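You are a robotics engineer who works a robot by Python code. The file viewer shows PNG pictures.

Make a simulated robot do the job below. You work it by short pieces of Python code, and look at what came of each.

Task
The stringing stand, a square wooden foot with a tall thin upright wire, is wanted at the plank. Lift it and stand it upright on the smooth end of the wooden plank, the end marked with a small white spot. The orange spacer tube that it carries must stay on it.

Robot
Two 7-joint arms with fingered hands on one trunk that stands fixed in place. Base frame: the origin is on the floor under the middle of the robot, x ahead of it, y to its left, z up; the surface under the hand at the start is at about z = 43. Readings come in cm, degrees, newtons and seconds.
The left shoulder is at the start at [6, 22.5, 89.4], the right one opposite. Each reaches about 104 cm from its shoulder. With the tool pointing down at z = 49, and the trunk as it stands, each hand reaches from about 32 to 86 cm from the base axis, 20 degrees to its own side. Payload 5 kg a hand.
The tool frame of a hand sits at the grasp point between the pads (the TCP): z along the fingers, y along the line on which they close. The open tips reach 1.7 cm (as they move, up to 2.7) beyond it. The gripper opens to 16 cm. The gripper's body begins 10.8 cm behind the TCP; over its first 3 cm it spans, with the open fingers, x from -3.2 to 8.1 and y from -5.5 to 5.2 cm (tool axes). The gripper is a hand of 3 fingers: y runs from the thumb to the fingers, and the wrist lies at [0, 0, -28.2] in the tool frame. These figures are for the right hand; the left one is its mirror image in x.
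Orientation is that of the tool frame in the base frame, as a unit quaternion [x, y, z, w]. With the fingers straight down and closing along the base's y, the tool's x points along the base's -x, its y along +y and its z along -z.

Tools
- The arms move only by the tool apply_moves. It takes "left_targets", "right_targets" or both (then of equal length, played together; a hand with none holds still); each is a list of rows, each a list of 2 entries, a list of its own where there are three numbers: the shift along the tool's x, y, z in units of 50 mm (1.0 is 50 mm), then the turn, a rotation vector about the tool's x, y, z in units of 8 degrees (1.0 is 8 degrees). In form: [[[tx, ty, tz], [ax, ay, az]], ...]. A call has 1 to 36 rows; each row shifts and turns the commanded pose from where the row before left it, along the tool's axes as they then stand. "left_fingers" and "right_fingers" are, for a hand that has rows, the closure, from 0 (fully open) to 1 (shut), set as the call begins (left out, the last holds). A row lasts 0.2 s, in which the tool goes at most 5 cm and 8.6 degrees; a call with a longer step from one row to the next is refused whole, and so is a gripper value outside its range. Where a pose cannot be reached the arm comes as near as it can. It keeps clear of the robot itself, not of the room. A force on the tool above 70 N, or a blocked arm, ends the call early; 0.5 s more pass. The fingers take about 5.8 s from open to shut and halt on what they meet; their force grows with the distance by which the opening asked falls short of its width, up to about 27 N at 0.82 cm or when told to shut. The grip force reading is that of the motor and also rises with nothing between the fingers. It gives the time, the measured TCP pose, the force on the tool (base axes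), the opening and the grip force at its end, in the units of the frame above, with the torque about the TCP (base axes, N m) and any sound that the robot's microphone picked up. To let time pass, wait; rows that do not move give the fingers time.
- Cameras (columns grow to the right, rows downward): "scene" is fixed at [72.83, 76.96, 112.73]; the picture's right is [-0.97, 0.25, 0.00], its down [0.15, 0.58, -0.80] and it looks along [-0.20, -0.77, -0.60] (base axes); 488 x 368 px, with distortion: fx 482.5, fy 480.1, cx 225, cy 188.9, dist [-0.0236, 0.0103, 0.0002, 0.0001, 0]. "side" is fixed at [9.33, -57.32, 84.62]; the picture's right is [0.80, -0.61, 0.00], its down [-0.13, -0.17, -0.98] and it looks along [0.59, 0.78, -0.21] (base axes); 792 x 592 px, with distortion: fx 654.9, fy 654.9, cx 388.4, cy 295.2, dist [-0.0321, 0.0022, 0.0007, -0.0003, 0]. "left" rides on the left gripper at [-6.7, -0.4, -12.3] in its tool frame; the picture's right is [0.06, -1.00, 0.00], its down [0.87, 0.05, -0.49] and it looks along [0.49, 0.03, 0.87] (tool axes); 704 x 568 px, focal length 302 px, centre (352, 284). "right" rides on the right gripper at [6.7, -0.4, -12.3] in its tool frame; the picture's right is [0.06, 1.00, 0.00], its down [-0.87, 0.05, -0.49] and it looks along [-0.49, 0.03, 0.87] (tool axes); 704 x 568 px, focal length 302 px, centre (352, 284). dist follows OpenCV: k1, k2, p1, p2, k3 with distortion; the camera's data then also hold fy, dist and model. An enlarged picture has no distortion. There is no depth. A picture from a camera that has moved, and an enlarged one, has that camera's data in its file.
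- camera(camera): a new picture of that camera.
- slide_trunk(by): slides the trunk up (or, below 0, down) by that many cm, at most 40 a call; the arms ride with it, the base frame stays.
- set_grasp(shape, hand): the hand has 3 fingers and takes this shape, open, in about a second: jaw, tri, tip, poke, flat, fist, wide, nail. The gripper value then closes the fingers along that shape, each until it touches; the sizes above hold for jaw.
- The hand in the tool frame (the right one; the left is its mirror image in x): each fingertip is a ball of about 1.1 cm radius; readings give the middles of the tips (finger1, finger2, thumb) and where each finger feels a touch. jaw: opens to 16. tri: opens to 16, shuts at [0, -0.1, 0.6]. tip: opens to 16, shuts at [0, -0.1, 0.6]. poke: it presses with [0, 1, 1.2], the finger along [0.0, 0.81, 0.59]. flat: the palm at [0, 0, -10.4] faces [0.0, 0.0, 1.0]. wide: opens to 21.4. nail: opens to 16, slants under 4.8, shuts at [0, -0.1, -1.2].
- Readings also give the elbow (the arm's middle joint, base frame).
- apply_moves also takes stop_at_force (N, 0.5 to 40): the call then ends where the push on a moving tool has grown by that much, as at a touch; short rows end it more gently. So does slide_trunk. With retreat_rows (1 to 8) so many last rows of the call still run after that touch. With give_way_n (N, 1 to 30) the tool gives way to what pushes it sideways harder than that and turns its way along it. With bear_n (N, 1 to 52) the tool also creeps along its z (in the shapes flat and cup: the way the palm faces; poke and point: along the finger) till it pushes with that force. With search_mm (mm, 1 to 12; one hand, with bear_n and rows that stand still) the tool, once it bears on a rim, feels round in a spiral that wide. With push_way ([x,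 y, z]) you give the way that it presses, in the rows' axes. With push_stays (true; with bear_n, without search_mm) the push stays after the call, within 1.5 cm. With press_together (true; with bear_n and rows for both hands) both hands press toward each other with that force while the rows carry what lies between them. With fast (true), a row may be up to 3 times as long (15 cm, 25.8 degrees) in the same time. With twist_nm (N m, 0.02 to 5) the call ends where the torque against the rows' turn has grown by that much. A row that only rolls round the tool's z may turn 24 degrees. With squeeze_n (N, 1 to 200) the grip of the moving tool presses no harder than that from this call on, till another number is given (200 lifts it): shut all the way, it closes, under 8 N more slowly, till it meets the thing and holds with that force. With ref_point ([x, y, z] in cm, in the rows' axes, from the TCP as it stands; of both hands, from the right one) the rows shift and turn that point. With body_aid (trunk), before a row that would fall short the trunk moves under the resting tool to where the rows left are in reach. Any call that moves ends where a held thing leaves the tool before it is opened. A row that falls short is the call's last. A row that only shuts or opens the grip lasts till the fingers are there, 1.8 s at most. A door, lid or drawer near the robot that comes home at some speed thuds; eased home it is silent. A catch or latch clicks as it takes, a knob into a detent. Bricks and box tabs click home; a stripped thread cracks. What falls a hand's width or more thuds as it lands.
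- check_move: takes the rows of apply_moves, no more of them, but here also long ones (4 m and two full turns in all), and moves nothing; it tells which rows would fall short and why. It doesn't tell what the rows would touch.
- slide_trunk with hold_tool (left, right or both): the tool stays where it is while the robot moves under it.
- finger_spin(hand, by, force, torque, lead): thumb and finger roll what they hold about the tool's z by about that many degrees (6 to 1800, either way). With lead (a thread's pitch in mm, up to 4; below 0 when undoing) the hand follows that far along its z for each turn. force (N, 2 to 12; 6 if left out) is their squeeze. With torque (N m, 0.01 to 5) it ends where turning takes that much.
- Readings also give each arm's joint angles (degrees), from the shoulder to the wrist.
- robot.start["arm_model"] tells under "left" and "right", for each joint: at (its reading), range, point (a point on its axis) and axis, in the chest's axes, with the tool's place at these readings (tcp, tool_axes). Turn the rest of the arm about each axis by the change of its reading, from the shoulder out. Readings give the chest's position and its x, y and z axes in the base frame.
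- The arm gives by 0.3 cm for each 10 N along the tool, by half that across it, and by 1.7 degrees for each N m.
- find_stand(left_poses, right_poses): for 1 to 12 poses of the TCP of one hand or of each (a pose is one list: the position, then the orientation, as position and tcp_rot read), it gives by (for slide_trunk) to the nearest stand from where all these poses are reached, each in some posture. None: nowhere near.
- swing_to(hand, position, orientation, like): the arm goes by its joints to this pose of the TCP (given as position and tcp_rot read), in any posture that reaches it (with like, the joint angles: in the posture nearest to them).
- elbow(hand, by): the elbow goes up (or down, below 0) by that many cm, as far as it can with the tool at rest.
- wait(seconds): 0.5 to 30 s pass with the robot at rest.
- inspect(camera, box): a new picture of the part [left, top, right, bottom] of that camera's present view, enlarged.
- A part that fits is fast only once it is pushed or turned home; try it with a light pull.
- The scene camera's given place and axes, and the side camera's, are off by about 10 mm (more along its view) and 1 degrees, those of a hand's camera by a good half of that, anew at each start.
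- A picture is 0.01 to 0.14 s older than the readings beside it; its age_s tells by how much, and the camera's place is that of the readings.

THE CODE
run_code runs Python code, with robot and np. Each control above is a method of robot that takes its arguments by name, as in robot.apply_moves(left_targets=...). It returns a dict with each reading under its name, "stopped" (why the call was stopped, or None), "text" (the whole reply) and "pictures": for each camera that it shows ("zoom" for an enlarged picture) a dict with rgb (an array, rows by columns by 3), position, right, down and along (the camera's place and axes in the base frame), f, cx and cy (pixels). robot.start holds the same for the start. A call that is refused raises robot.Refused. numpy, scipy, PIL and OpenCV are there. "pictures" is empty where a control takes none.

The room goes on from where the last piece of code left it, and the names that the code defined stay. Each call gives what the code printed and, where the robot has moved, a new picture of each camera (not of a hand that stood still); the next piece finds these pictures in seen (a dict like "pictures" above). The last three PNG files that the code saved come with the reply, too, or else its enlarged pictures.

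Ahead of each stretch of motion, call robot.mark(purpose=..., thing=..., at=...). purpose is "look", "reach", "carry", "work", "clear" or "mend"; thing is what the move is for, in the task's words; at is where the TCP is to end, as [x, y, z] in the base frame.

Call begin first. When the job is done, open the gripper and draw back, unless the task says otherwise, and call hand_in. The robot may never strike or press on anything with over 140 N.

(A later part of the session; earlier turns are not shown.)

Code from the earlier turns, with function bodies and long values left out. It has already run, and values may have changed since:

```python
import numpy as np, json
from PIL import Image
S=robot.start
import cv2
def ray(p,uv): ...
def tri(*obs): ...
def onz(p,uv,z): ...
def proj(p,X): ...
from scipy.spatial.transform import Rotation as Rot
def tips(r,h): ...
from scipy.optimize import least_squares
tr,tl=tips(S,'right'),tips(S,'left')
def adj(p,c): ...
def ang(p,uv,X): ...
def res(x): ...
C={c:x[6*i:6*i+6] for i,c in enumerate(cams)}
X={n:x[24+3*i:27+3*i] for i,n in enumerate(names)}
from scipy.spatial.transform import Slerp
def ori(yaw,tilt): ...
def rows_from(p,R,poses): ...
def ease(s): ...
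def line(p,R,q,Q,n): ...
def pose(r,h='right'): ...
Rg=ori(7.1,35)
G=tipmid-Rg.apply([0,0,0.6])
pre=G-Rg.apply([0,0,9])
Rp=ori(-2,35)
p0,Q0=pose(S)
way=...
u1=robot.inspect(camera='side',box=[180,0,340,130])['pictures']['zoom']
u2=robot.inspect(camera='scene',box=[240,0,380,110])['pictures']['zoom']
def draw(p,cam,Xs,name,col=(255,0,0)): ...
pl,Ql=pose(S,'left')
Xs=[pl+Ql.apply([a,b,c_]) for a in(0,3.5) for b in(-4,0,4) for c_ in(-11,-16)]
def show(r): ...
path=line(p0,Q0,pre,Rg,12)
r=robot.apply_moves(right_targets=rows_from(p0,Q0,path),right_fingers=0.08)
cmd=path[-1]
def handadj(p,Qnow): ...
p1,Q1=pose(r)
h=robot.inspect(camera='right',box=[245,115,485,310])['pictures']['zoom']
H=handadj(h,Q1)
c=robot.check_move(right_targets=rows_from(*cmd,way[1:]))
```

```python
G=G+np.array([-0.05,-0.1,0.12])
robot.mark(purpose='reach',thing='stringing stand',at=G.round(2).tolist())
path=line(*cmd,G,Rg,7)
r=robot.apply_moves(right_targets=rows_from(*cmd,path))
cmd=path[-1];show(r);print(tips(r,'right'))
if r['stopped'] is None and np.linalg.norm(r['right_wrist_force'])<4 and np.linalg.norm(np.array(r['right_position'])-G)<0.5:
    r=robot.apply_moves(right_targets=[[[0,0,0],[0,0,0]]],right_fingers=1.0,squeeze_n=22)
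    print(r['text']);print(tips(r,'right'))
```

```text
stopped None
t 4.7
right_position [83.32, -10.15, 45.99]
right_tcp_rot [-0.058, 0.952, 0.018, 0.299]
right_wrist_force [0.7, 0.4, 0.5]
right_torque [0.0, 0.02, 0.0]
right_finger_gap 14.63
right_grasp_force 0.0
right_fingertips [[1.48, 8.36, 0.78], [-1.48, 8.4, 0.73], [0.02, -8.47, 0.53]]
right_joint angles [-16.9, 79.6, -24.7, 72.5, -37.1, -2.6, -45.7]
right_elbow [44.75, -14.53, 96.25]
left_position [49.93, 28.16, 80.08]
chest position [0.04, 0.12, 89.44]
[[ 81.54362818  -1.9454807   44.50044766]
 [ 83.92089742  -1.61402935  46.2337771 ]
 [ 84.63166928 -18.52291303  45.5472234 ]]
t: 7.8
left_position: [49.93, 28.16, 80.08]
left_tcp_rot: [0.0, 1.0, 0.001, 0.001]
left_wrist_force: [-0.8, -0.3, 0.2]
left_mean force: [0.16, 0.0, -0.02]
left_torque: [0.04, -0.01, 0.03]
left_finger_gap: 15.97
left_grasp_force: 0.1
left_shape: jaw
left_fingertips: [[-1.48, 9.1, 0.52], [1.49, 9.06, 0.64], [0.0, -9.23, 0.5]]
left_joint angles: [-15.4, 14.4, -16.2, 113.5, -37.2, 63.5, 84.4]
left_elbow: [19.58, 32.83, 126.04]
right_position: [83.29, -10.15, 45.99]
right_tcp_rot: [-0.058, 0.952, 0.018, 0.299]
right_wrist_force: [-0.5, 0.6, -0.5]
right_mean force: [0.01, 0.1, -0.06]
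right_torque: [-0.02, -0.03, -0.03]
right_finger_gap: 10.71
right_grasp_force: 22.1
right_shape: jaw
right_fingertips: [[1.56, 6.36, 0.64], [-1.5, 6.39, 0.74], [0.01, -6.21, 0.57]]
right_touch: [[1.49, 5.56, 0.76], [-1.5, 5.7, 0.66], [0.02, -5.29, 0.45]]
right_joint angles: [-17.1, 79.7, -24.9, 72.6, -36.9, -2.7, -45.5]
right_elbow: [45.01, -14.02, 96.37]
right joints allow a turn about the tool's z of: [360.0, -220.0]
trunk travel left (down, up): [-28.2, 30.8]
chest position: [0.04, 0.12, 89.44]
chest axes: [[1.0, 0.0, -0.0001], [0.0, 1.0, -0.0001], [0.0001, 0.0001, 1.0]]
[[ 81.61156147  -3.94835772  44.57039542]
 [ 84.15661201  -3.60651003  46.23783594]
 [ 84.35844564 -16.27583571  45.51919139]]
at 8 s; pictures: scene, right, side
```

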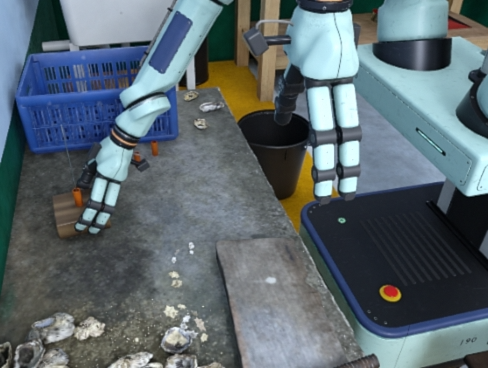

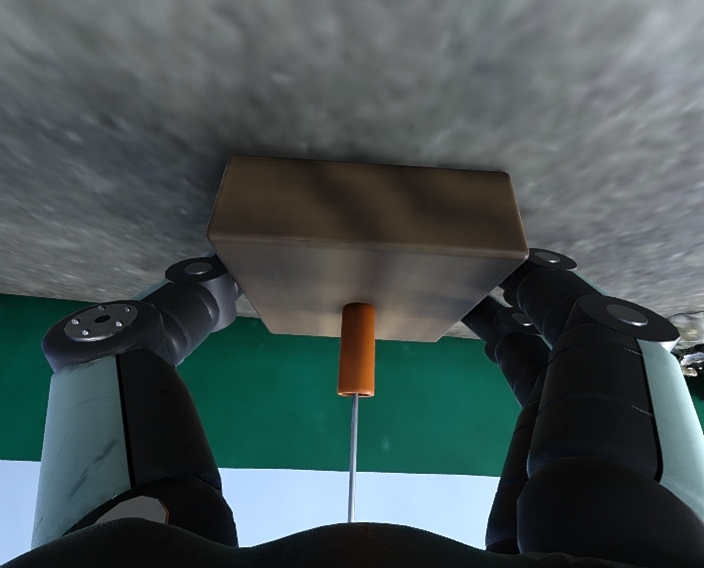

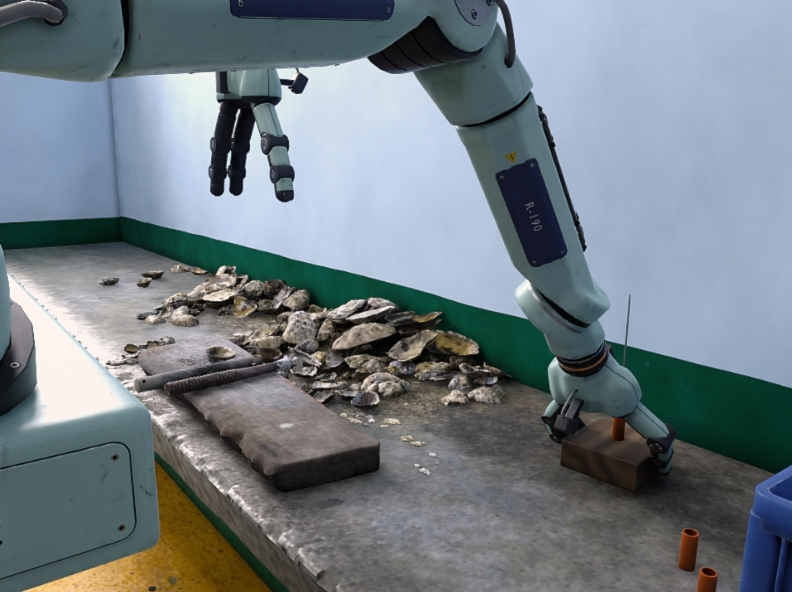

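```python
pg,Qg=pose(r);grip_img=seen['right']['rgb'].copy()
footc=np.array([84.0,-10.05,43.0])
off=Rg.inv().apply(G-footc)
Pl=np.array([50.8,20.7,47.05])+Rp.apply(off)
up=G+np.array([-1.5,0,6.8])
robot.mark(purpose='carry',thing='stringing stand',at=Pl.round(2).tolist())
path=[(G+np.array([-1.5*ease(s)**2,0,6.8*ease(s)]),Rg) for s in np.arange(1,7)/6]
r=robot.apply_moves(right_targets=rows_from(*cmd,path))
cmd=path[-1];show(r);print(r.get('right_touch'))
hov=Pl+np.array([0,0,2.2])
def bez(a,b,c,s): return (1-s)**2*a+2*s*(1-s)*b+s*s*c
ctrl=np.array([56,-4,up[2]+0.8])
sl=Slerp([0,1],Rot.concatenate([Rg,Rp]))
carry=[(bez(up,ctrl,hov,ease(s)),sl(ease(s))) for s in np.arange(1,21)/20]
for q,Q in carry:
    w=q+Q.apply([0,0,-28.2]);print(q.round(1),w.round(1),np.linalg.norm((w-tl[2])[:2]).round(1))
print(robot.check_move(right_targets=rows_from(*cmd,carry))['text'])
```

```text
stopped None
t 9.3
right_position [81.92, -10.18, 52.71]
right_tcp_rot [-0.058, 0.952, 0.018, 0.299]
right_wrist_force [-0.4, -0.2, -4.1]
right_torque [-0.03, -0.02, -0.06]
right_finger_gap 10.05
right_grasp_force 22.1
right_fingertips [[1.49, 6.66, 0.58], [-1.5, 5.6, 0.66], [0.02, -6.01, 0.52]]
right_joint angles [-20.5, 70.5, -25.1, 81.7, -37.7, -1.8, -46.1]
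right_elbow [42.93, -14.54, 102.66]
left_position [49.95, 28.16, 80.08]
chest position [0.05, 0.11, 89.43]
[[1.51, 5.81, 0.53], [-1.1, 5.91, 1.93], [0.04, -5.1, 0.65]]
[ 81.5 -10.   52.8] [ 65.4 -12.   75.9] 34.6
[80.4 -9.8 52.8] [ 64.4 -11.7  75.9] 33.9
[78.8 -9.3 52.9] [ 62.7 -11.2  76. ] 32.7
[76.7 -8.7 52.9] [ 60.6 -10.4  76. ] 31.2
[74.3 -7.8 53. ] [58.2 -9.4 76.1] 29.5
[71.6 -6.6 53. ] [55.5 -8.1 76.1] 27.6
[68.9 -5.2 53. ] [52.8 -6.5 76.1] 25.6
[66.1 -3.5 53.1] [50.  -4.6 76.2] 23.5
[63.5 -1.6 53.1] [47.3 -2.5 76.2] 21.5
[61.   0.6 53. ] [44.8 -0.1 76.1] 19.7
[58.7  3.1 53. ] [42.6  2.5 76.1] 18.0
[56.8  5.6 52.9] [40.6  5.3 76. ] 16.5
[55.   8.3 52.8] [38.9  8.1 75.9] 15.5
[53.6 10.9 52.7] [37.4 10.9 75.8] 14.8
[52.5 13.5 52.6] [36.3 13.6 75.7] 14.6
[51.6 15.8 52.5] [35.4 16.1 75.6] 14.8
[50.9 17.8 52.4] [34.8 18.2 75.5] 15.2
[50.5 19.4 52.3] [34.3 19.8 75.4] 15.6
[50.2 20.4 52.2] [34.1 20.9 75.3] 16.0
[50.2 20.7 52.2] [34.  21.3 75.3] 16.1
every row is in reach
right fingertips at the last pose, as now bent (base frame): [[49.5, 27.3, 50.9], [52.0, 26.2, 52.5], [50.2, 14.6, 51.8]]
at 9 s; pictures: scene, right, side
```

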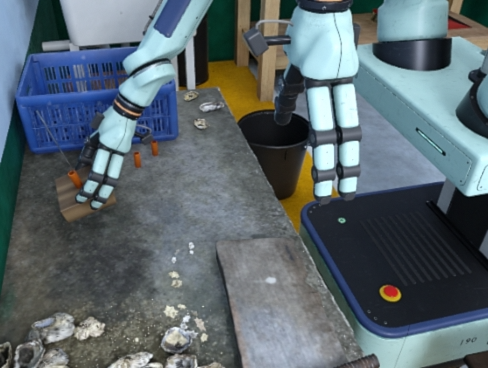

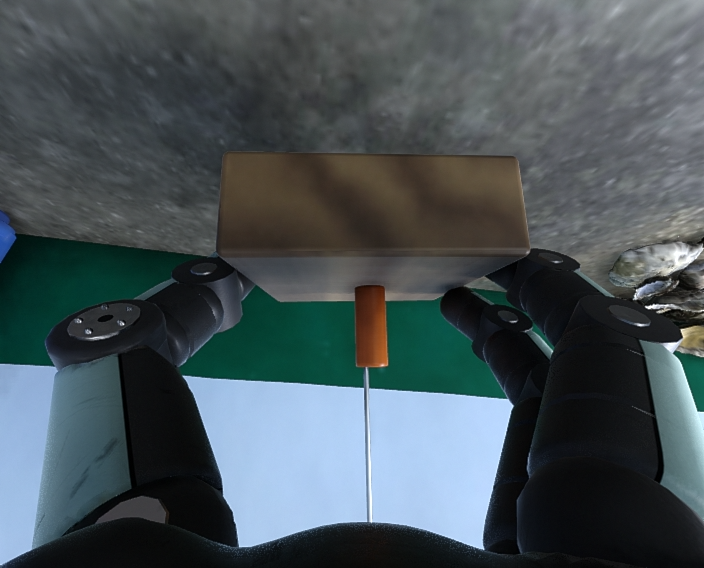

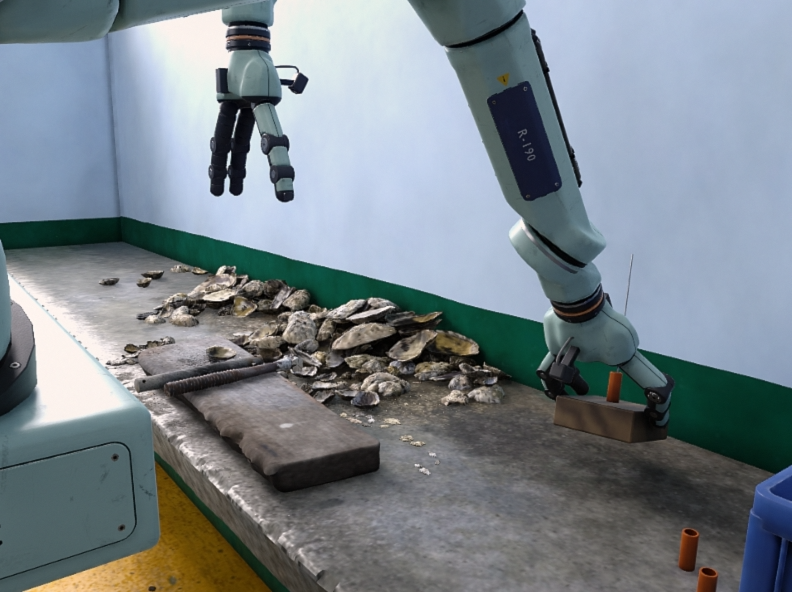

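```python
lift_seen=dict(seen)
a=robot.inspect(camera='right',box=[190,110,570,410])
b=robot.inspect(camera='side',box=[520,240,720,460])
d=robot.inspect(camera='scene',box=[20,100,140,235])
print(a.get('t'),d.get('t'))
A,B,D=[z['pictures']['zoom'] for z in(a,b,d)]
for n,p in zip('abd',(A,B,D)):Image.fromarray(p['rgb']).save(n+'.png')
for uv in [(223,152),(518,157),(217,253),(530,254),(279,301),(436,300)]:
    o,dd=ray(lift_seen['right'],uv);print(proj(A,o+10*dd).round(0))
```

```text
None None
[61. 84.]
[608.  93.]
[ 50. 271.]
[630. 273.]
[165. 360.]
[456. 358.]
at 9 s; pictures: a.png, b.png, d.png
```

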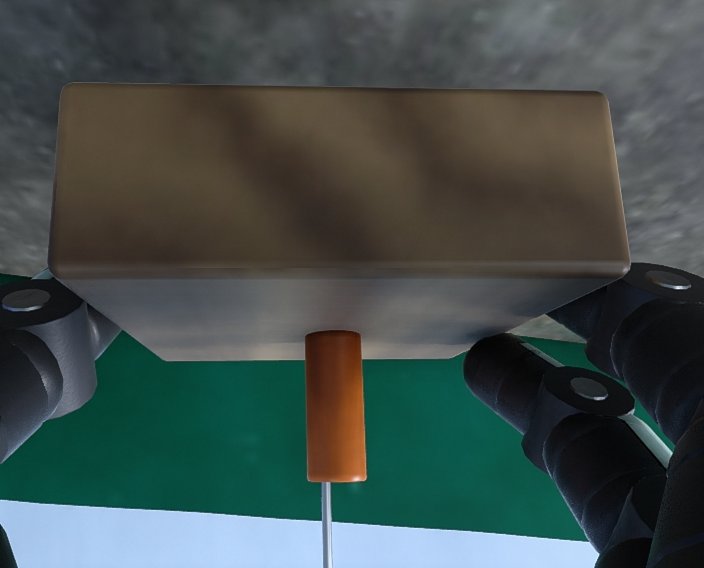

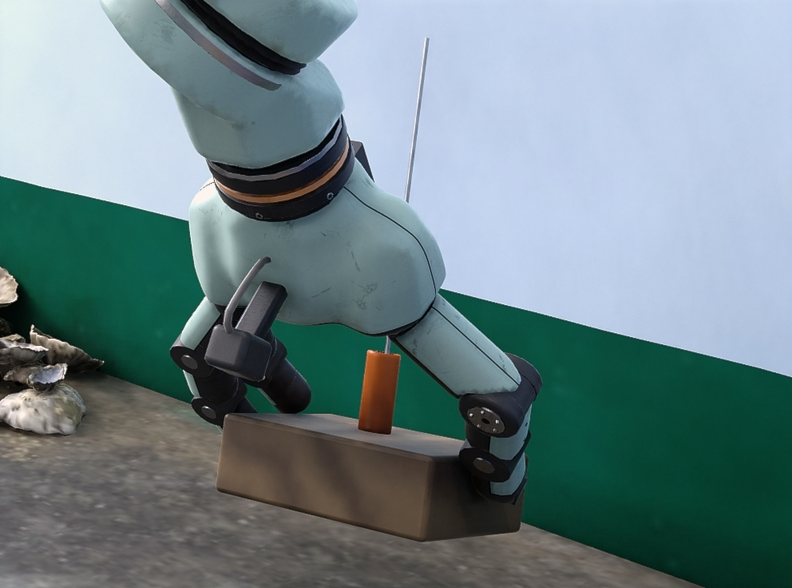

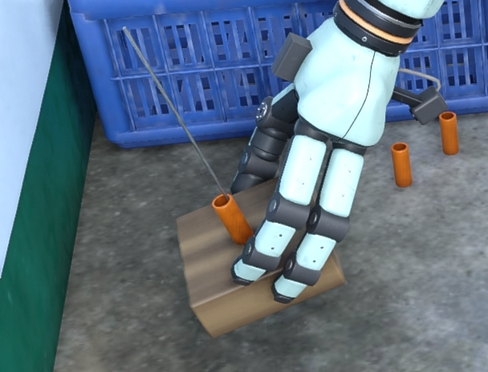

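```python
hw=5.42;hh=3.9
M={'nl':[-hw,hw,hh],'nr':[-hw,-hw,hh],'fl':[hw,hw,hh],'fr':[hw,-hw,hh],'nlb':[-hw,hw,.1],'nrb':[-hw,-hw,.1],'flb':[hw,hw,.1],'frb':[hw,-hw,.1],'tip':[0,0,23.95]}
def fit(obs,x0):
    def f(x):
        R=Rot.from_euler('ZYX',x[3:],degrees=True)
        return np.concatenate([(proj(p,x[:3]+R.apply(M[n]))-uv)*w for p,n,uv,w in obs])
    s=least_squares(f,x0);print('rms px',np.sqrt(np.mean(s.fun**2)).round(2));return s.x[:3],Rot.from_euler('ZYX',s.x[3:],degrees=True)
p2,Q2=pose(r)
Aa,Ba,Da=handadj(A,Q2),adj(B,C['side']),adj(D,C['scene'])
obs=[(Aa,'nrb',(63,85),.5),(Aa,'nlb',(607,93),.5),(Aa,'nr',(51,271),.5),(Aa,'nl',(629,271),.5),(Aa,'fr',(164,360),.5),(Aa,'fl',(455,358),.5),
(Ba,'tip',(427,39),1),(Ba,'nl',(225,415),1),(Ba,'nlb',(218,490),1),(Ba,'nr',(430,459),1),(Ba,'nrb',(422,541),1),(Ba,'frb',(520,529),1),
(Da,'tip',(124,28),1),(Da,'fr',(177,218),1),(Da,'fl',(191,305),1),(Da,'flb',(213,337),1),(Da,'nlb',(346,282),1)]
fo,Fo=fit(obs,np.array([82,-10,49,7,10,0.]))
print(fo.round(2),Fo.as_euler('ZYX',degrees=True).round(1))
for n in('nlb','nrb','flb','frb','tip'):print(n,(fo+Fo.apply(M[n])).round(2))
print('tips in foot',Fo.inv().apply(tips(r,'right')-fo).round(2))
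print('touch in foot',Fo.inv().apply(p2+Q2.apply(np.array(r['right_touch']))-fo).round(2))
```

```text
rms px 1.38
[ 81.74 -10.2   48.61] [ 5.8 14.4 -4.5]
nlb [75.89 -5.35 49.64]
nrb [ 77.19 -16.08  50.47]
flb [86.34 -4.29 46.95]
frb [ 87.64 -15.02  47.78]
tip [87.46 -7.72 71.74]
tips in foot [[-1.51  6.42  2.98]
 [ 0.52  5.24  5.12]
 [-0.34 -6.28  3.21]]
touch in foot [[-1.54  5.57  2.94]
 [ 1.22  5.65  4.01]
 [-0.27 -5.36  3.17]]
at 9 s; pictures: none, as the robot has not moved
```

```python
Ft=Rot.from_euler('z',5.8,degrees=True);Dl=Ft*Fo.inv()
ft=np.array([82.0,-10.2,43.05])
Rl=Dl*cmd[1];Tl=ft+Dl.apply(cmd[0]-fo)
print(Tl,Rl.as_matrix().round(2),'camera low',(Tl+Rl.apply([8.5,0,-11.5])).round(1))
path=line(*cmd,Tl+[0,0,0.6],Rl,7)
print(robot.check_move(right_targets=rows_from(*cmd,path))['text'])
robot.mark(purpose='mend',thing='stringing stand',at=Tl.round(2).tolist())
r=robot.apply_moves(right_targets=rows_from(*cmd,path));cmd=path[-1];show(r);print(r.get('right_touch'))
r_air=r
if r['stopped'] is None and r['right_wrist_force'][2]<-2:
    path=[(cmd[0]-np.array([0,0,0.2*i]),Rl) for i in range(1,6)]
    r=robot.apply_moves(right_targets=rows_from(*cmd,path),stop_at_force=3);show(r);print(r.get('right_touch'))
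```

```text
[ 81.12304555 -10.55454569  47.09055775] [[-0.65 -0.12  0.75]
 [-0.03  0.99  0.14]
 [-0.76  0.07 -0.65]] camera low [ 67.  -12.4  48.1]
every row is in reach
right fingertips at the last pose, as now bent (base frame): [[79.8, -4.1, 46.7], [82.0, -5.0, 48.8], [82.3, -16.5, 47.0]]
stopped None
t 11.2
right_position [81.12, -10.69, 47.81]
right_tcp_rot [-0.04, 0.907, 0.059, 0.415]
right_wrist_force [0.1, 0.0, -4.8]
right_torque [-0.01, 0.0, -0.01]
right_finger_gap 10.03
right_grasp_force 21.7
right_fingertips [[1.49, 6.66, 0.58], [-1.5, 5.6, 0.66], [0.02, -6.01, 0.52]]
right_joint angles [-27.2, 83.5, -40.3, 88.9, -5.6, -38.7, -40.8]
right_elbow [42.87, -8.07, 96.58]
left_position [49.96, 28.14, 80.07]
chest position [0.07, 0.11, 89.44]
[[1.53, 5.75, 0.63], [-1.08, 5.83, 1.87], [0.05, -5.1, 0.54]]
stopped stopped in row 5 (right hand): the force on the tool changed by as much as was asked; the commanded pose now lies on the row's line, as far along as the tool got
t 12.9
right_position [81.17, -10.67, 46.98]
right_tcp_rot [-0.041, 0.907, 0.058, 0.415]
right_wrist_force [-0.2, 0.1, -1.3]
right_torque [-0.06, 0.0, 0.01]
right_finger_gap 10.03
right_grasp_force 22.4
right_fingertips [[1.49, 6.66, 0.58], [-1.5, 5.6, 0.66], [0.02, -6.01, 0.52]]
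right_joint angles [-26.9, 84.5, -40.3, 88.1, -5.0, -38.9, -41.0]
right_elbow [43.21, -7.74, 95.66]
left_position [49.94, 28.15, 80.07]
chest position [0.05, 0.12, 89.43]
[[1.51, 5.77, 0.59], [-1.05, 5.88, 1.89], [0.02, -5.05, 0.62]]
at 13 s; pictures: scene, right, side
```

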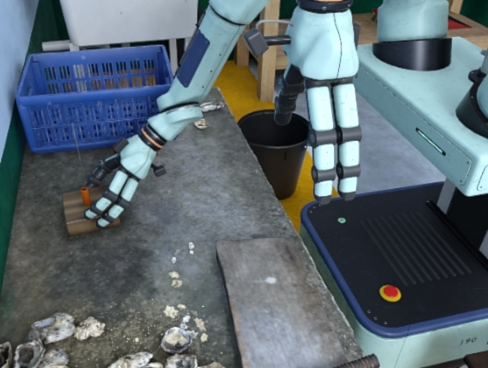

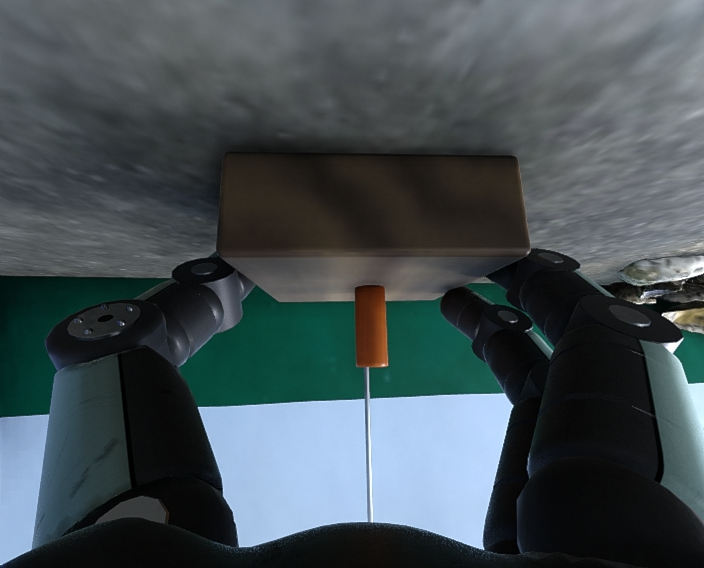

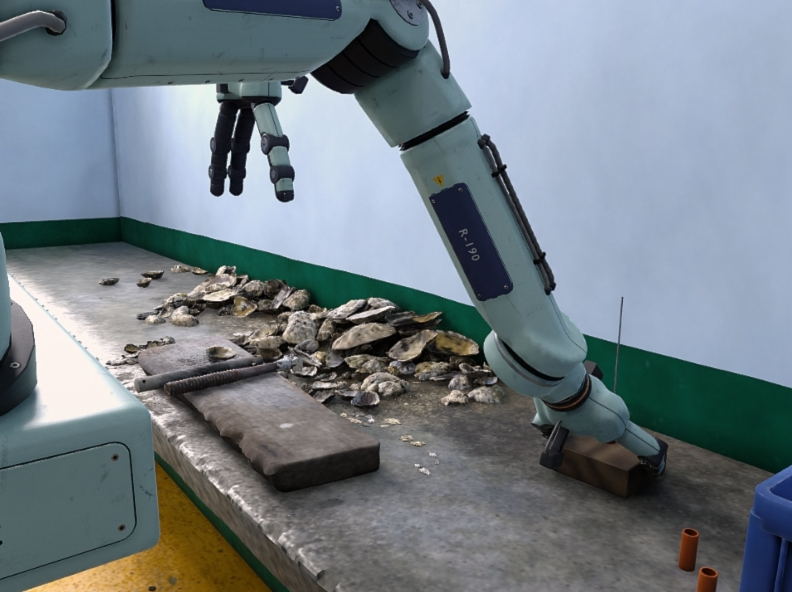

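```python
p3,Q3=pose(r)
Dn=Q3*Q2.inv();f3=p3+Dn.apply(fo-p2);F3=Dn*Fo
print(f3.round(2),F3.as_euler('ZYX',degrees=True).round(1),'tips mid',tips(r,'right').round(2))
# black box on the hand's back, in the tool frame
for uv in[(272,72),(290,33),(297,92)]:
    o,dd=ray(Da,uv);ot=Q2.inv().apply(o-p2);dt=Q2.inv().apply(dd)
    print([ (ot+dt*(yy-ot[1])/dt[1]).round(1) for yy in(-1,1)])
e1=robot.inspect(camera='side',box=[520,280,720,510])['pictures']['zoom']
e2=robot.inspect(camera='scene',box=[40,110,150,250])['pictures']['zoom']
Xs=[f3+F3.apply(M[n]) for n in M]
draw(e1,'side',Xs,'e1.png');draw(e2,'scene',Xs,'e2.png')
```

```text
[ 81.98 -10.28  42.98] [ 5.9 -0.1 -0.1] tips mid [[ 79.82  -4.04  45.95]
 [ 81.96  -5.    48.09]
 [ 82.28 -16.55  46.2 ]]
[array([ -4.5,  -1. , -12. ]), array([ -5.2,   1. , -12.8])]
[array([ -4.8,  -1. , -15.4]), array([ -5.5,   1. , -16.1])]
[array([ -2.2,  -1. , -11.2]), array([ -2.9,   1. , -12.1])]
at 13 s; pictures: e1.png, e2.png
```

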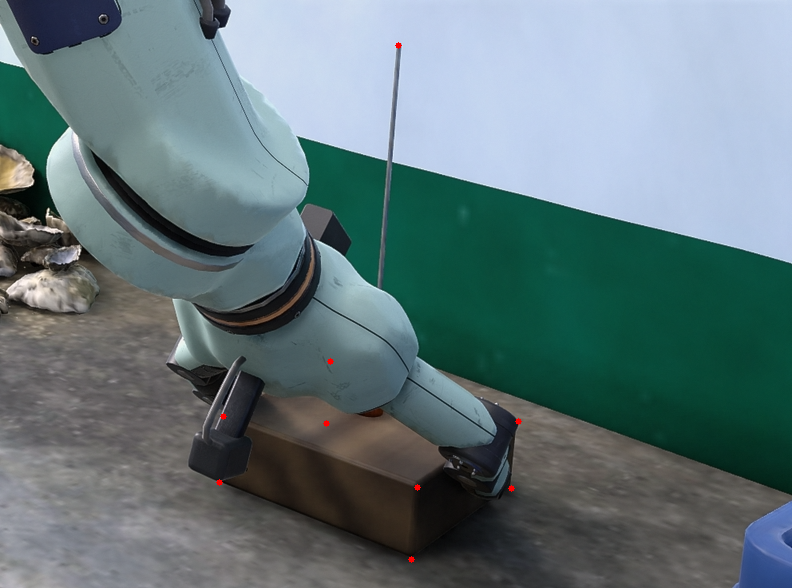

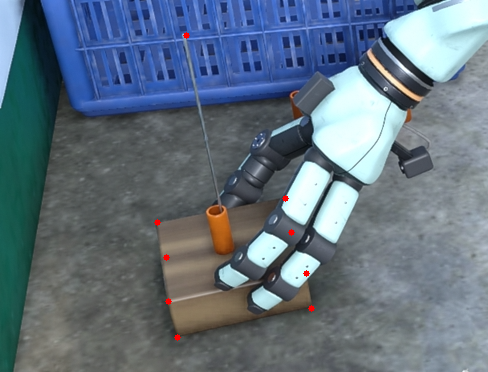

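```python
cmd=(np.array([path[-1][0][0],path[-1][0][1],p3[2]]),Rl)
Rg2=ori(5.9,27);fw=Rot.from_euler('z',5.9,degrees=True).apply([1,0,0])
G2=np.array([81.98,-10.28,45.12])-0.3*fw-Rg2.apply([0,0,0.6]);print(G2)
path=line(*cmd,G2+[0,0,0.1],Rg2,7)
for q,Q in path: print((q+Q.apply([1.5,7.8,.75])).round(2),(q+Q.apply([0,-7.9,.55])).round(2))
print(robot.check_move(right_targets=rows_from(*cmd,path))['text'])
robot.mark(purpose='mend',thing='stringing stand',at=G2.round(2).tolist())
r=robot.apply_moves(right_targets=[[[0,0,0],[0,0,0]]],right_fingers=0.17);show(r)
if r['right_finger_gap']>12.3:
    r=robot.apply_moves(right_targets=rows_from(*cmd,path));cmd=path[-1];show(r);print(tips(r,'right'),r.get('right_touch'))
```

```text
[ 81.41063778 -10.33883786  45.65460391]
[79.74 -2.76 45.84] [ 82.5  -18.29  46.  ]
[79.73 -2.75 45.61] [ 82.49 -18.28  45.88]
[79.71 -2.73 45.31] [ 82.47 -18.25  45.72]
[79.68 -2.71 44.98] [ 82.47 -18.23  45.56]
[79.65 -2.7  44.69] [ 82.46 -18.2   45.41]
[79.63 -2.69 44.48] [ 82.47 -18.18  45.3 ]
[79.62 -2.68 44.41] [ 82.47 -18.17  45.26]
every row is in reach
right fingertips at the last pose, as now bent (base frame): [[79.7, -4.0, 44.5], [82.5, -4.7, 45.8], [82.3, -16.4, 45.3]]
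stopped None
t 14.7
right_position [81.18, -10.66, 46.96]
right_tcp_rot [-0.041, 0.907, 0.06, 0.415]
right_wrist_force [0.0, -0.8, 0.1]
right_torque [0.02, 0.0, 0.01]
right_finger_gap 13.53
right_grasp_force 0.1
right_fingertips [[1.5, 7.8, 0.72], [-1.47, 7.66, 0.74], [0.01, -7.95, 0.49]]
right_joint angles [-26.7, 84.5, -40.2, 88.1, -5.0, -39.0, -40.9]
right_elbow [43.4, -7.95, 95.44]
left_position [49.93, 28.16, 80.08]
chest position [0.04, 0.12, 89.44]
stopped None
t 16.7
right_position [81.35, -10.57, 45.75]
right_tcp_rot [-0.051, 0.971, 0.012, 0.233]
right_wrist_force [0.1, 0.2, 0.6]
right_torque [0.01, 0.02, 0.01]
right_finger_gap 13.49
right_grasp_force 0.1
right_fingertips [[1.61, 7.68, 0.74], [-1.47, 7.66, 0.74], [0.01, -7.95, 0.49]]
right_joint angles [-9.9, 76.4, -11.6, 70.5, -47.0, 13.6, -53.4]
right_elbow [45.55, -18.95, 97.02]
left_position [49.94, 28.14, 80.08]
chest position [0.04, 0.11, 89.44]
[[ 79.45349475  -3.04780563  44.35645789]
 [ 82.18510148  -2.77983383  45.75406863]
 [ 82.39422826 -18.45421648  45.3124867 ]] None
at 17 s; pictures: scene, right, side
```

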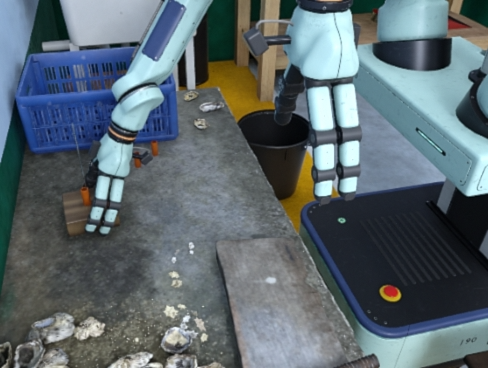

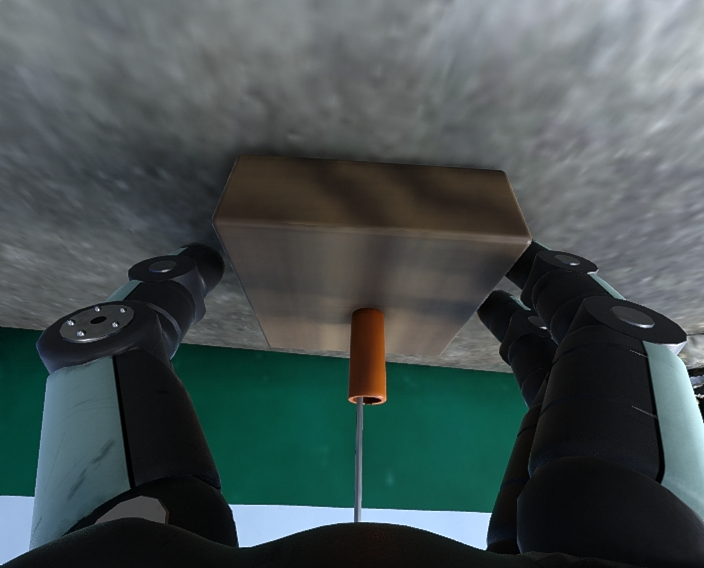

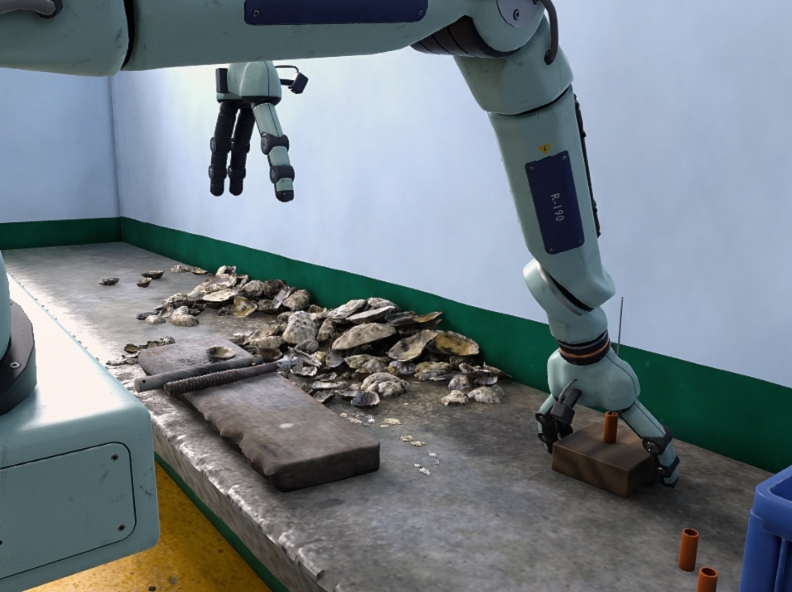

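```python
p4,Q4=pose(r)
a=robot.inspect(camera='right',box=[170,120,570,420])['pictures']['zoom']
e1=robot.inspect(camera='side',box=[520,370,720,510])['pictures']['zoom']
e2=robot.inspect(camera='scene',box=[40,110,150,250])['pictures']['zoom']
Xs=[f3+F3.apply(M[n]) for n in M]+list(tips(r,'right'))
draw(handadj(a,Q4),None,Xs,'a.png');draw(e1,'side',Xs,'e1.png');draw(e2,'scene',Xs,'e2.png')
print(F3.inv().apply(tips(r,'right')-f3).round(2))
```

```text
[[-1.77  7.45  1.39]
 [ 0.97  7.43  2.79]
 [-0.43 -8.18  2.32]]
at 17 s; pictures: a.png, e1.png, e2.png
```

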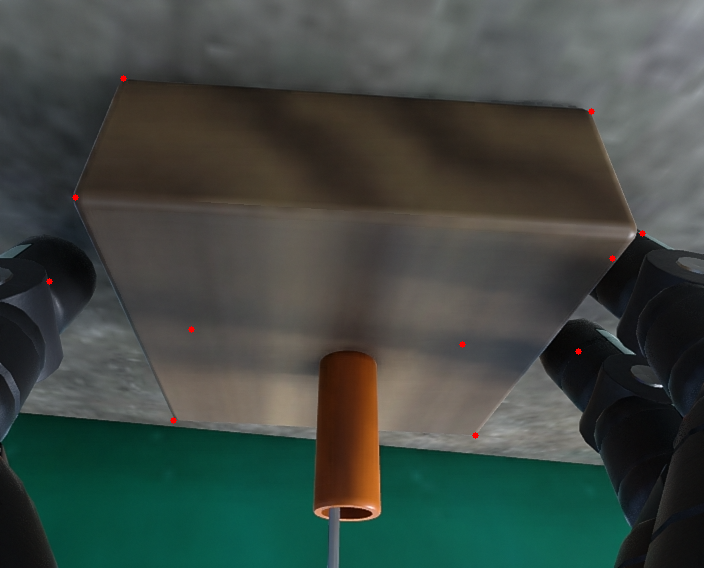

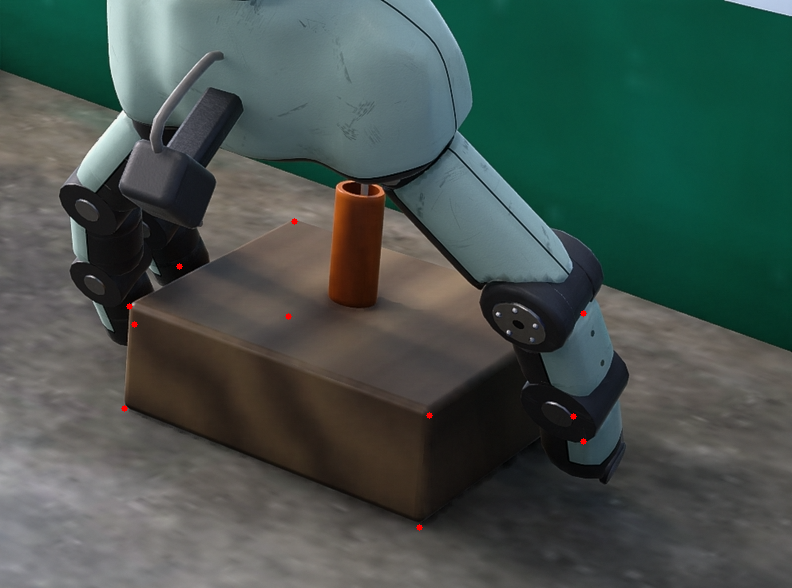

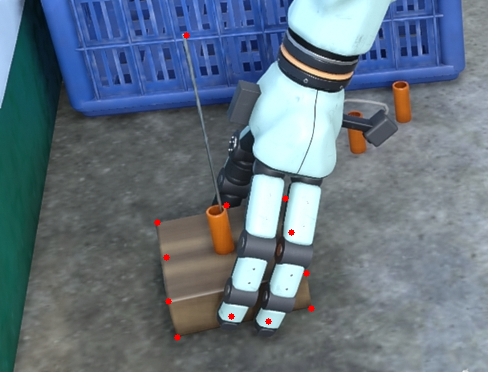

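```python
cmd=(p4.copy(),Rg2)
G3=p4+Rg2.apply([0,0.22,0])+0.1*fw+np.array([0,0,-0.1])
robot.mark(purpose='mend',thing='stringing stand',at=G3.round(2).tolist())
path=[(G3,Rg2)]*8
r=robot.apply_moves(right_targets=rows_from(*cmd,path),right_fingers=1.0,squeeze_n=20);cmd=path[-1]
show(r);print(r.get('right_mean force'),r.get('right_touch'))
p5,Q5=pose(r)
print(F3.inv().apply(tips(r,'right')-f3).round(2))
```

```text
stopped None
t 18.7
right_position [81.47, -10.31, 45.55]
right_tcp_rot [-0.052, 0.971, 0.013, 0.233]
right_wrist_force [0.2, 2.0, 1.3]
right_torque [0.04, 0.03, -0.02]
right_finger_gap 10.55
right_grasp_force 19.6
right_fingertips [[1.43, 6.27, 0.59], [-1.52, 6.27, 0.54], [0.07, -6.36, 0.49]]
right_joint angles [-10.0, 76.8, -11.5, 70.0, -46.9, 13.9, -53.5]
right_elbow [45.39, -18.86, 96.59]
left_position [49.93, 28.16, 80.08]
chest position [0.04, 0.12, 89.44]
[-0.1, 0.7, 0.22] [[1.53, 5.59, 0.8], [-1.52, 5.45, 0.49], [0.0, -5.51, 0.47]]
[[-1.55  6.28  1.42]
 [ 1.06  6.29  2.8 ]
 [-0.32 -6.34  2.08]]
at 19 s; pictures: scene, right, side
```

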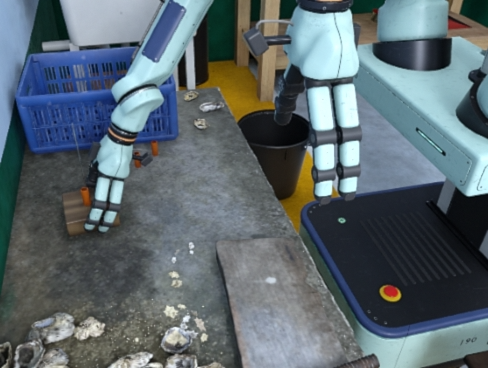

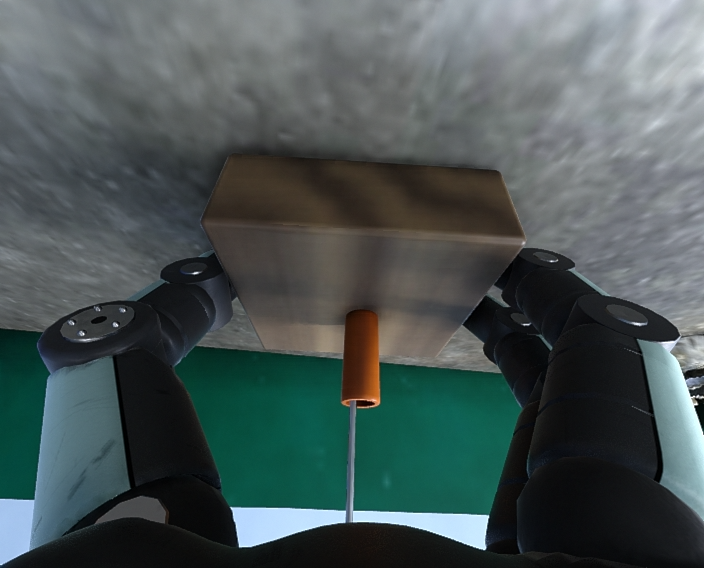

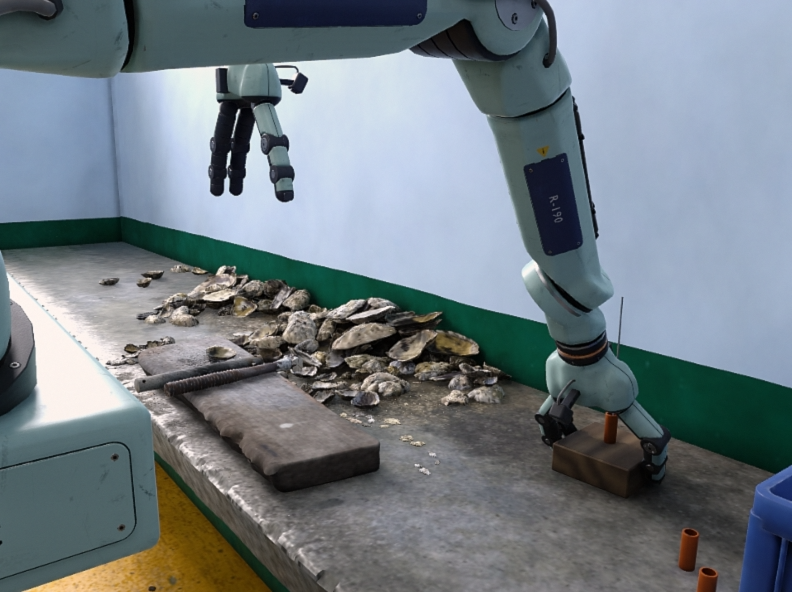

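```python
grip_img=seen['right']['rgb'].copy()
Rp=ori(-1,27)
off=Rg2.inv().apply(p5-f3)
Pl=np.array([50.7,20.7,47.05])+Rp.apply(off)
robot.mark(purpose='carry',thing='stringing stand',at=Pl.round(2).tolist())
path=[(G3+np.array([-1.5*ease(s)**2,0,6.8*ease(s)]),Rg2) for s in np.arange(1,8)/7]
r=robot.apply_moves(right_targets=rows_from(*cmd,path))
cmd=path[-1];show(r);print(r.get('right_touch'))
```

```text
stopped None
t 20.5
right_position [80.0, -10.24, 52.4]
right_tcp_rot [-0.052, 0.971, 0.013, 0.233]
right_wrist_force [0.5, -0.1, -3.4]
right_torque [-0.01, 0.04, 0.0]
right_finger_gap 10.4
right_grasp_force 20.1
right_fingertips [[1.43, 6.27, 0.59], [-1.52, 6.27, 0.54], [0.07, -6.36, 0.49]]
right_joint angles [-13.1, 67.7, -11.9, 78.7, -47.0, 15.1, -53.2]
right_elbow [43.63, -18.98, 103.11]
left_position [49.94, 28.15, 80.08]
chest position [0.05, 0.11, 89.43]
[[1.47, 5.44, 0.67], [-1.53, 5.56, 0.63], [-0.01, -5.5, 0.51]]
at 21 s; pictures: scene, right, side
```

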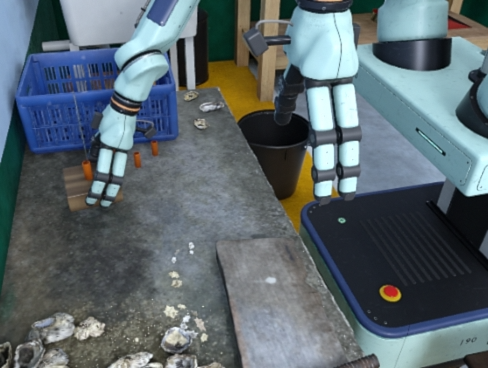

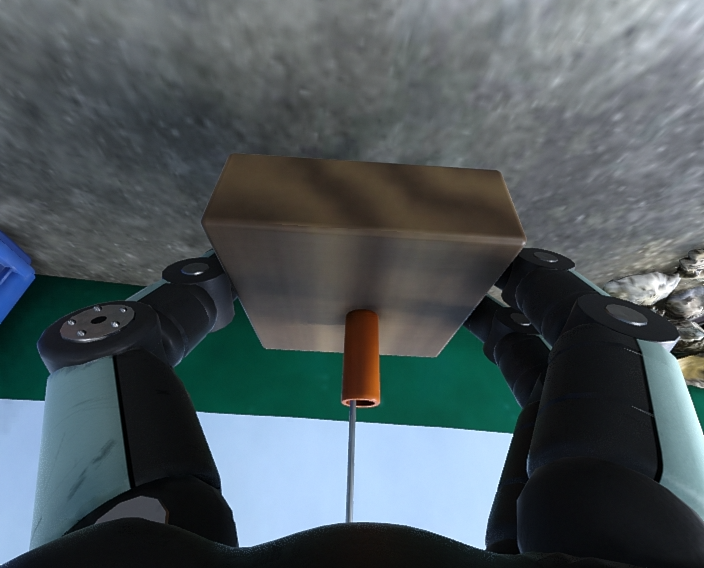

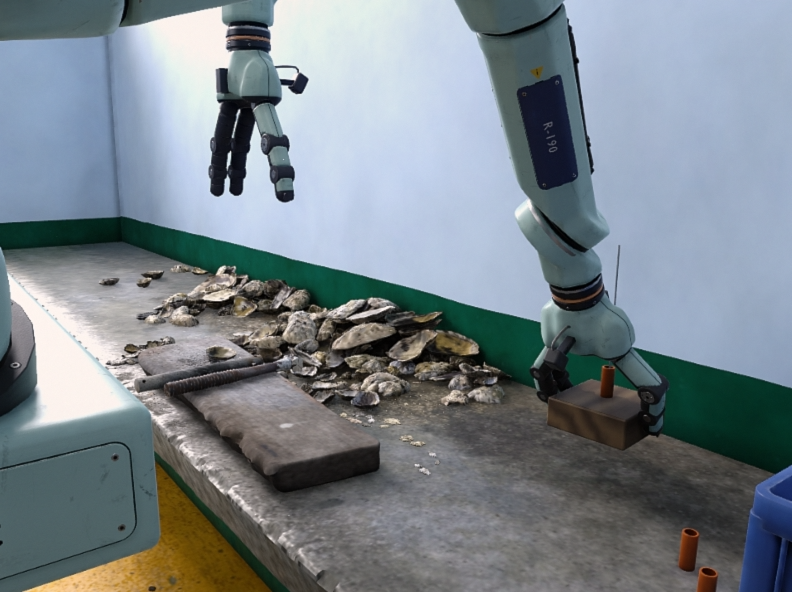

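```python
up=cmd[0];hov=Pl+np.array([0,0,1.6])
ctrl=np.array([53,-3,up[2]+1.0])
sl=Slerp([0,1],Rot.concatenate([Rg2,Rp]))
carry=[(bez(up,ctrl,hov,ease(s)),sl(ease(s))) for s in np.arange(1,23)/22]
for q,Q in carry:
    w=q+Q.apply([0,0,-28.2]);f=q-Q.apply(off);print(f.round(1),w.round(1),np.linalg.norm((w-tl[2])[:2]).round(1),'wire tip z',(f[2]+24).round(1))
back=Pl-Rp.apply([0,0,9])+np.array([-3,0,0])
print(robot.check_move(right_targets=rows_from(*cmd,carry+[(Pl,Rp),(back,Rp)]))['text'])
```

```text
[ 80.1 -10.2  49.9] [ 66.9 -11.6  77.6] 34.9 wire tip z 73.9
[ 79.2 -10.   49.9] [ 65.9 -11.3  77.6] 34.2 wire tip z 73.9
[77.8 -9.5 50. ] [ 64.5 -10.8  77.7] 33.1 wire tip z 74.0
[75.9 -8.9 50. ] [ 62.7 -10.1  77.7] 31.7 wire tip z 74.0
[73.8 -8.1 50.1] [60.5 -9.2 77.8] 30.1 wire tip z 74.1
[71.4 -7.1 50.1] [58.1 -8.1 77.8] 28.3 wire tip z 74.1
[68.9 -5.9 50.2] [55.7 -6.8 77.9] 26.4 wire tip z 74.2
[66.4 -4.4 50.2] [53.1 -5.3 77.9] 24.4 wire tip z 74.2
[64.  -2.8 50.2] [50.7 -3.6 77.9] 22.5 wire tip z 74.2
[61.7 -0.9 50.1] [48.4 -1.6 77.8] 20.6 wire tip z 74.1
[59.5  1.1 50.1] [46.2  0.5 77.8] 18.7 wire tip z 74.1
[57.6  3.3 50. ] [44.3  2.8 77.7] 17.0 wire tip z 74.0
[56.   5.6 49.8] [42.7  5.2 77.5] 15.5 wire tip z 73.8
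[54.6  7.9 49.7] [41.3  7.7 77.4] 14.2 wire tip z 73.7
[53.4 10.3 49.5] [40.1 10.2 77.2] 13.1 wire tip z 73.5
[52.5 12.6 49.4] [39.2 12.6 77.1] 12.5 wire tip z 73.4
[51.9 14.8 49.2] [38.5 14.8 76.9] 12.1 wire tip z 73.2
[51.4 16.7 49. ] [38.1 16.8 76.7] 12.0 wire tip z 73.0
[51.  18.3 48.9] [37.7 18.5 76.6] 12.2 wire tip z 72.9
[50.8 19.6 48.8] [37.5 19.8 76.4] 12.4 wire tip z 72.8
[50.7 20.4 48.7] [37.4 20.7 76.4] 12.6 wire tip z 72.7
[50.7 20.7 48.6] [37.4 21.  76.3] 12.7 wire tip z 72.6
every row is in reach
right fingertips at the last pose, as now bent (base frame): [[42.2, 27.3, 56.4], [44.9, 27.2, 57.7], [43.3, 14.6, 57.1]]
at 21 s; pictures: scene, side
```

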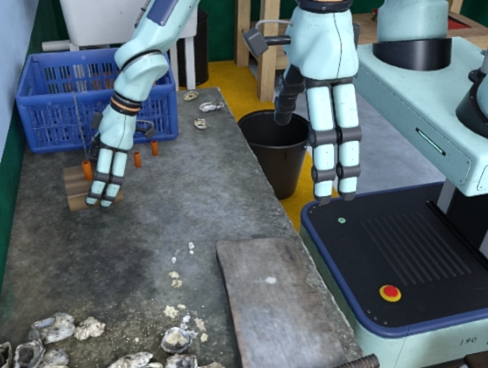

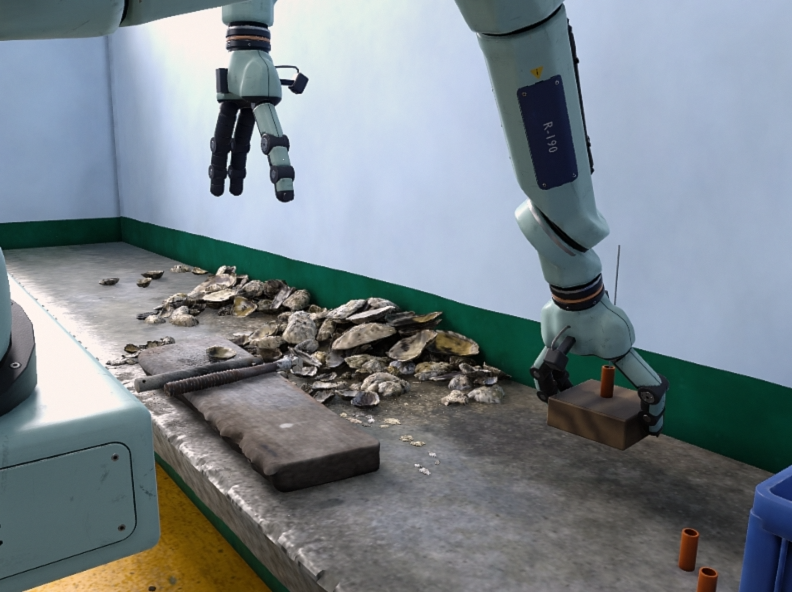

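```python
robot.mark(purpose='carry',thing='stringing stand',at=Pl.round(2).tolist())
r=robot.apply_moves(right_targets=rows_from(*cmd,carry))
cmd=carry[-1];show(r);print(r.get('right_touch'),hov)
```

```text
stopped None
t 25.3
right_position [50.15, 20.95, 51.21]
right_tcp_rot [0.006, 0.973, -0.004, 0.232]
right_wrist_force [-0.7, 0.2, -3.6]
right_torque [0.0, -0.01, 0.01]
right_finger_gap 10.38
right_grasp_force 19.8
right_fingertips [[1.43, 6.27, 0.59], [-1.52, 6.27, 0.54], [0.07, -6.36, 0.49]]
right_joint angles [-74.4, 81.0, -31.3, 98.6, -13.4, 11.1, -19.4]
right_elbow [18.66, 12.25, 105.33]
left_position [49.94, 28.17, 80.07]
chest position [0.05, 0.13, 89.43]
[[1.49, 5.49, 0.65], [-1.48, 5.49, 0.56], [-0.05, -5.44, 0.43]] [50.18770935 20.72763634 51.21942323]
at 25 s; pictures: scene, right, side
```

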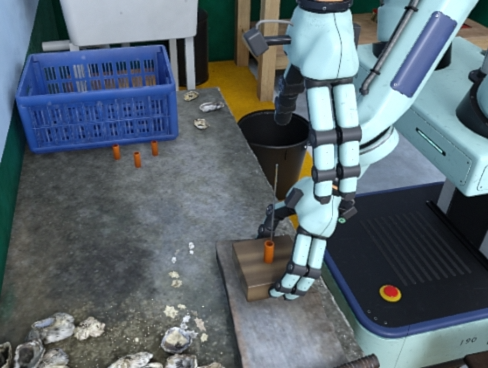

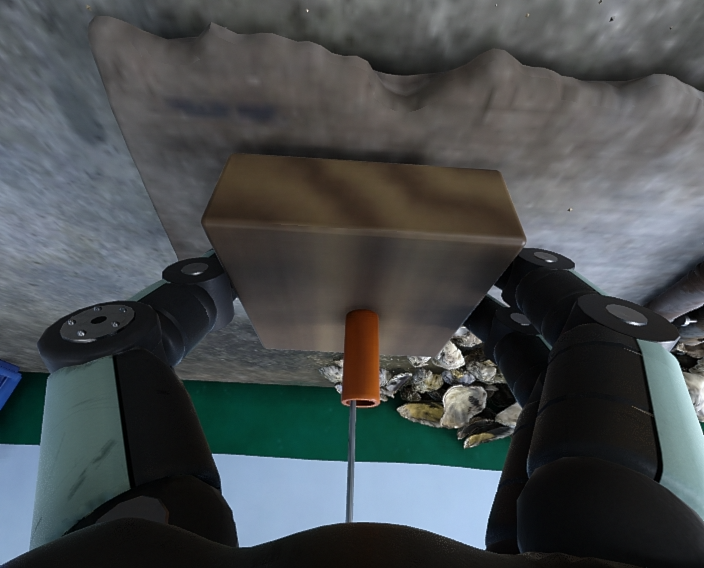

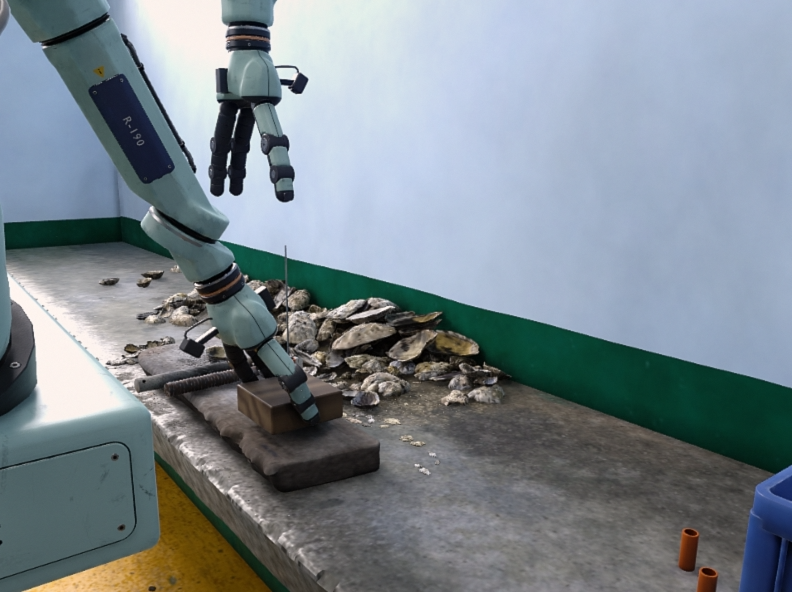

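```python
robot.mark(purpose='carry',thing='stringing stand',at=Pl.round(2).tolist())
dz=np.cumsum([0.4,0.4,0.3,0.2,0.15,0.15,0.15,0.15,0.15,0.15])
path=[(hov-np.array([0,0,d]),Rp) for d in dz]
r=robot.apply_moves(right_targets=rows_from(*cmd,path),stop_at_force=3.5)
show(r);print(r.get('right_touch'))
p6,Q6=pose(r);print('foot',p6-Q6.apply(off))
g1=robot.inspect(camera='side',box=[200,230,420,500])['pictures']['zoom']
g2=robot.inspect(camera='left',box=[250,60,530,250])['pictures']['zoom']
Image.fromarray(g1['rgb']).save('g1.png');Image.fromarray(g2['rgb']).save('g2.png')
```

```text
stopped stopped in row 8 (right hand): the force on the tool changed by as much as was asked; the commanded pose now lies on the row's line, as far along as the tool got
t 27.4
right_position [50.29, 20.81, 49.52]
right_tcp_rot [0.006, 0.972, -0.001, 0.233]
right_wrist_force [-0.7, -0.5, -2.4]
right_torque [0.06, -0.01, 0.01]
right_finger_gap 10.37
right_grasp_force 19.8
right_fingertips [[1.43, 6.27, 0.59], [-1.52, 6.27, 0.54], [0.07, -6.36, 0.49]]
right_joint angles [-74.0, 83.0, -31.2, 97.6, -12.8, 9.7, -18.6]
right_elbow [18.92, 13.14, 103.95]
left_position [49.93, 28.16, 80.07]
chest position [0.04, 0.13, 89.43]
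[[1.61, 5.66, 0.73], [-1.57, 5.49, 0.56], [-0.01, -5.55, 0.49]]
foot [50.80066106 20.78729847 46.95020407]
at 27 s; pictures: scene, right, side, g1.png, g2.png
```

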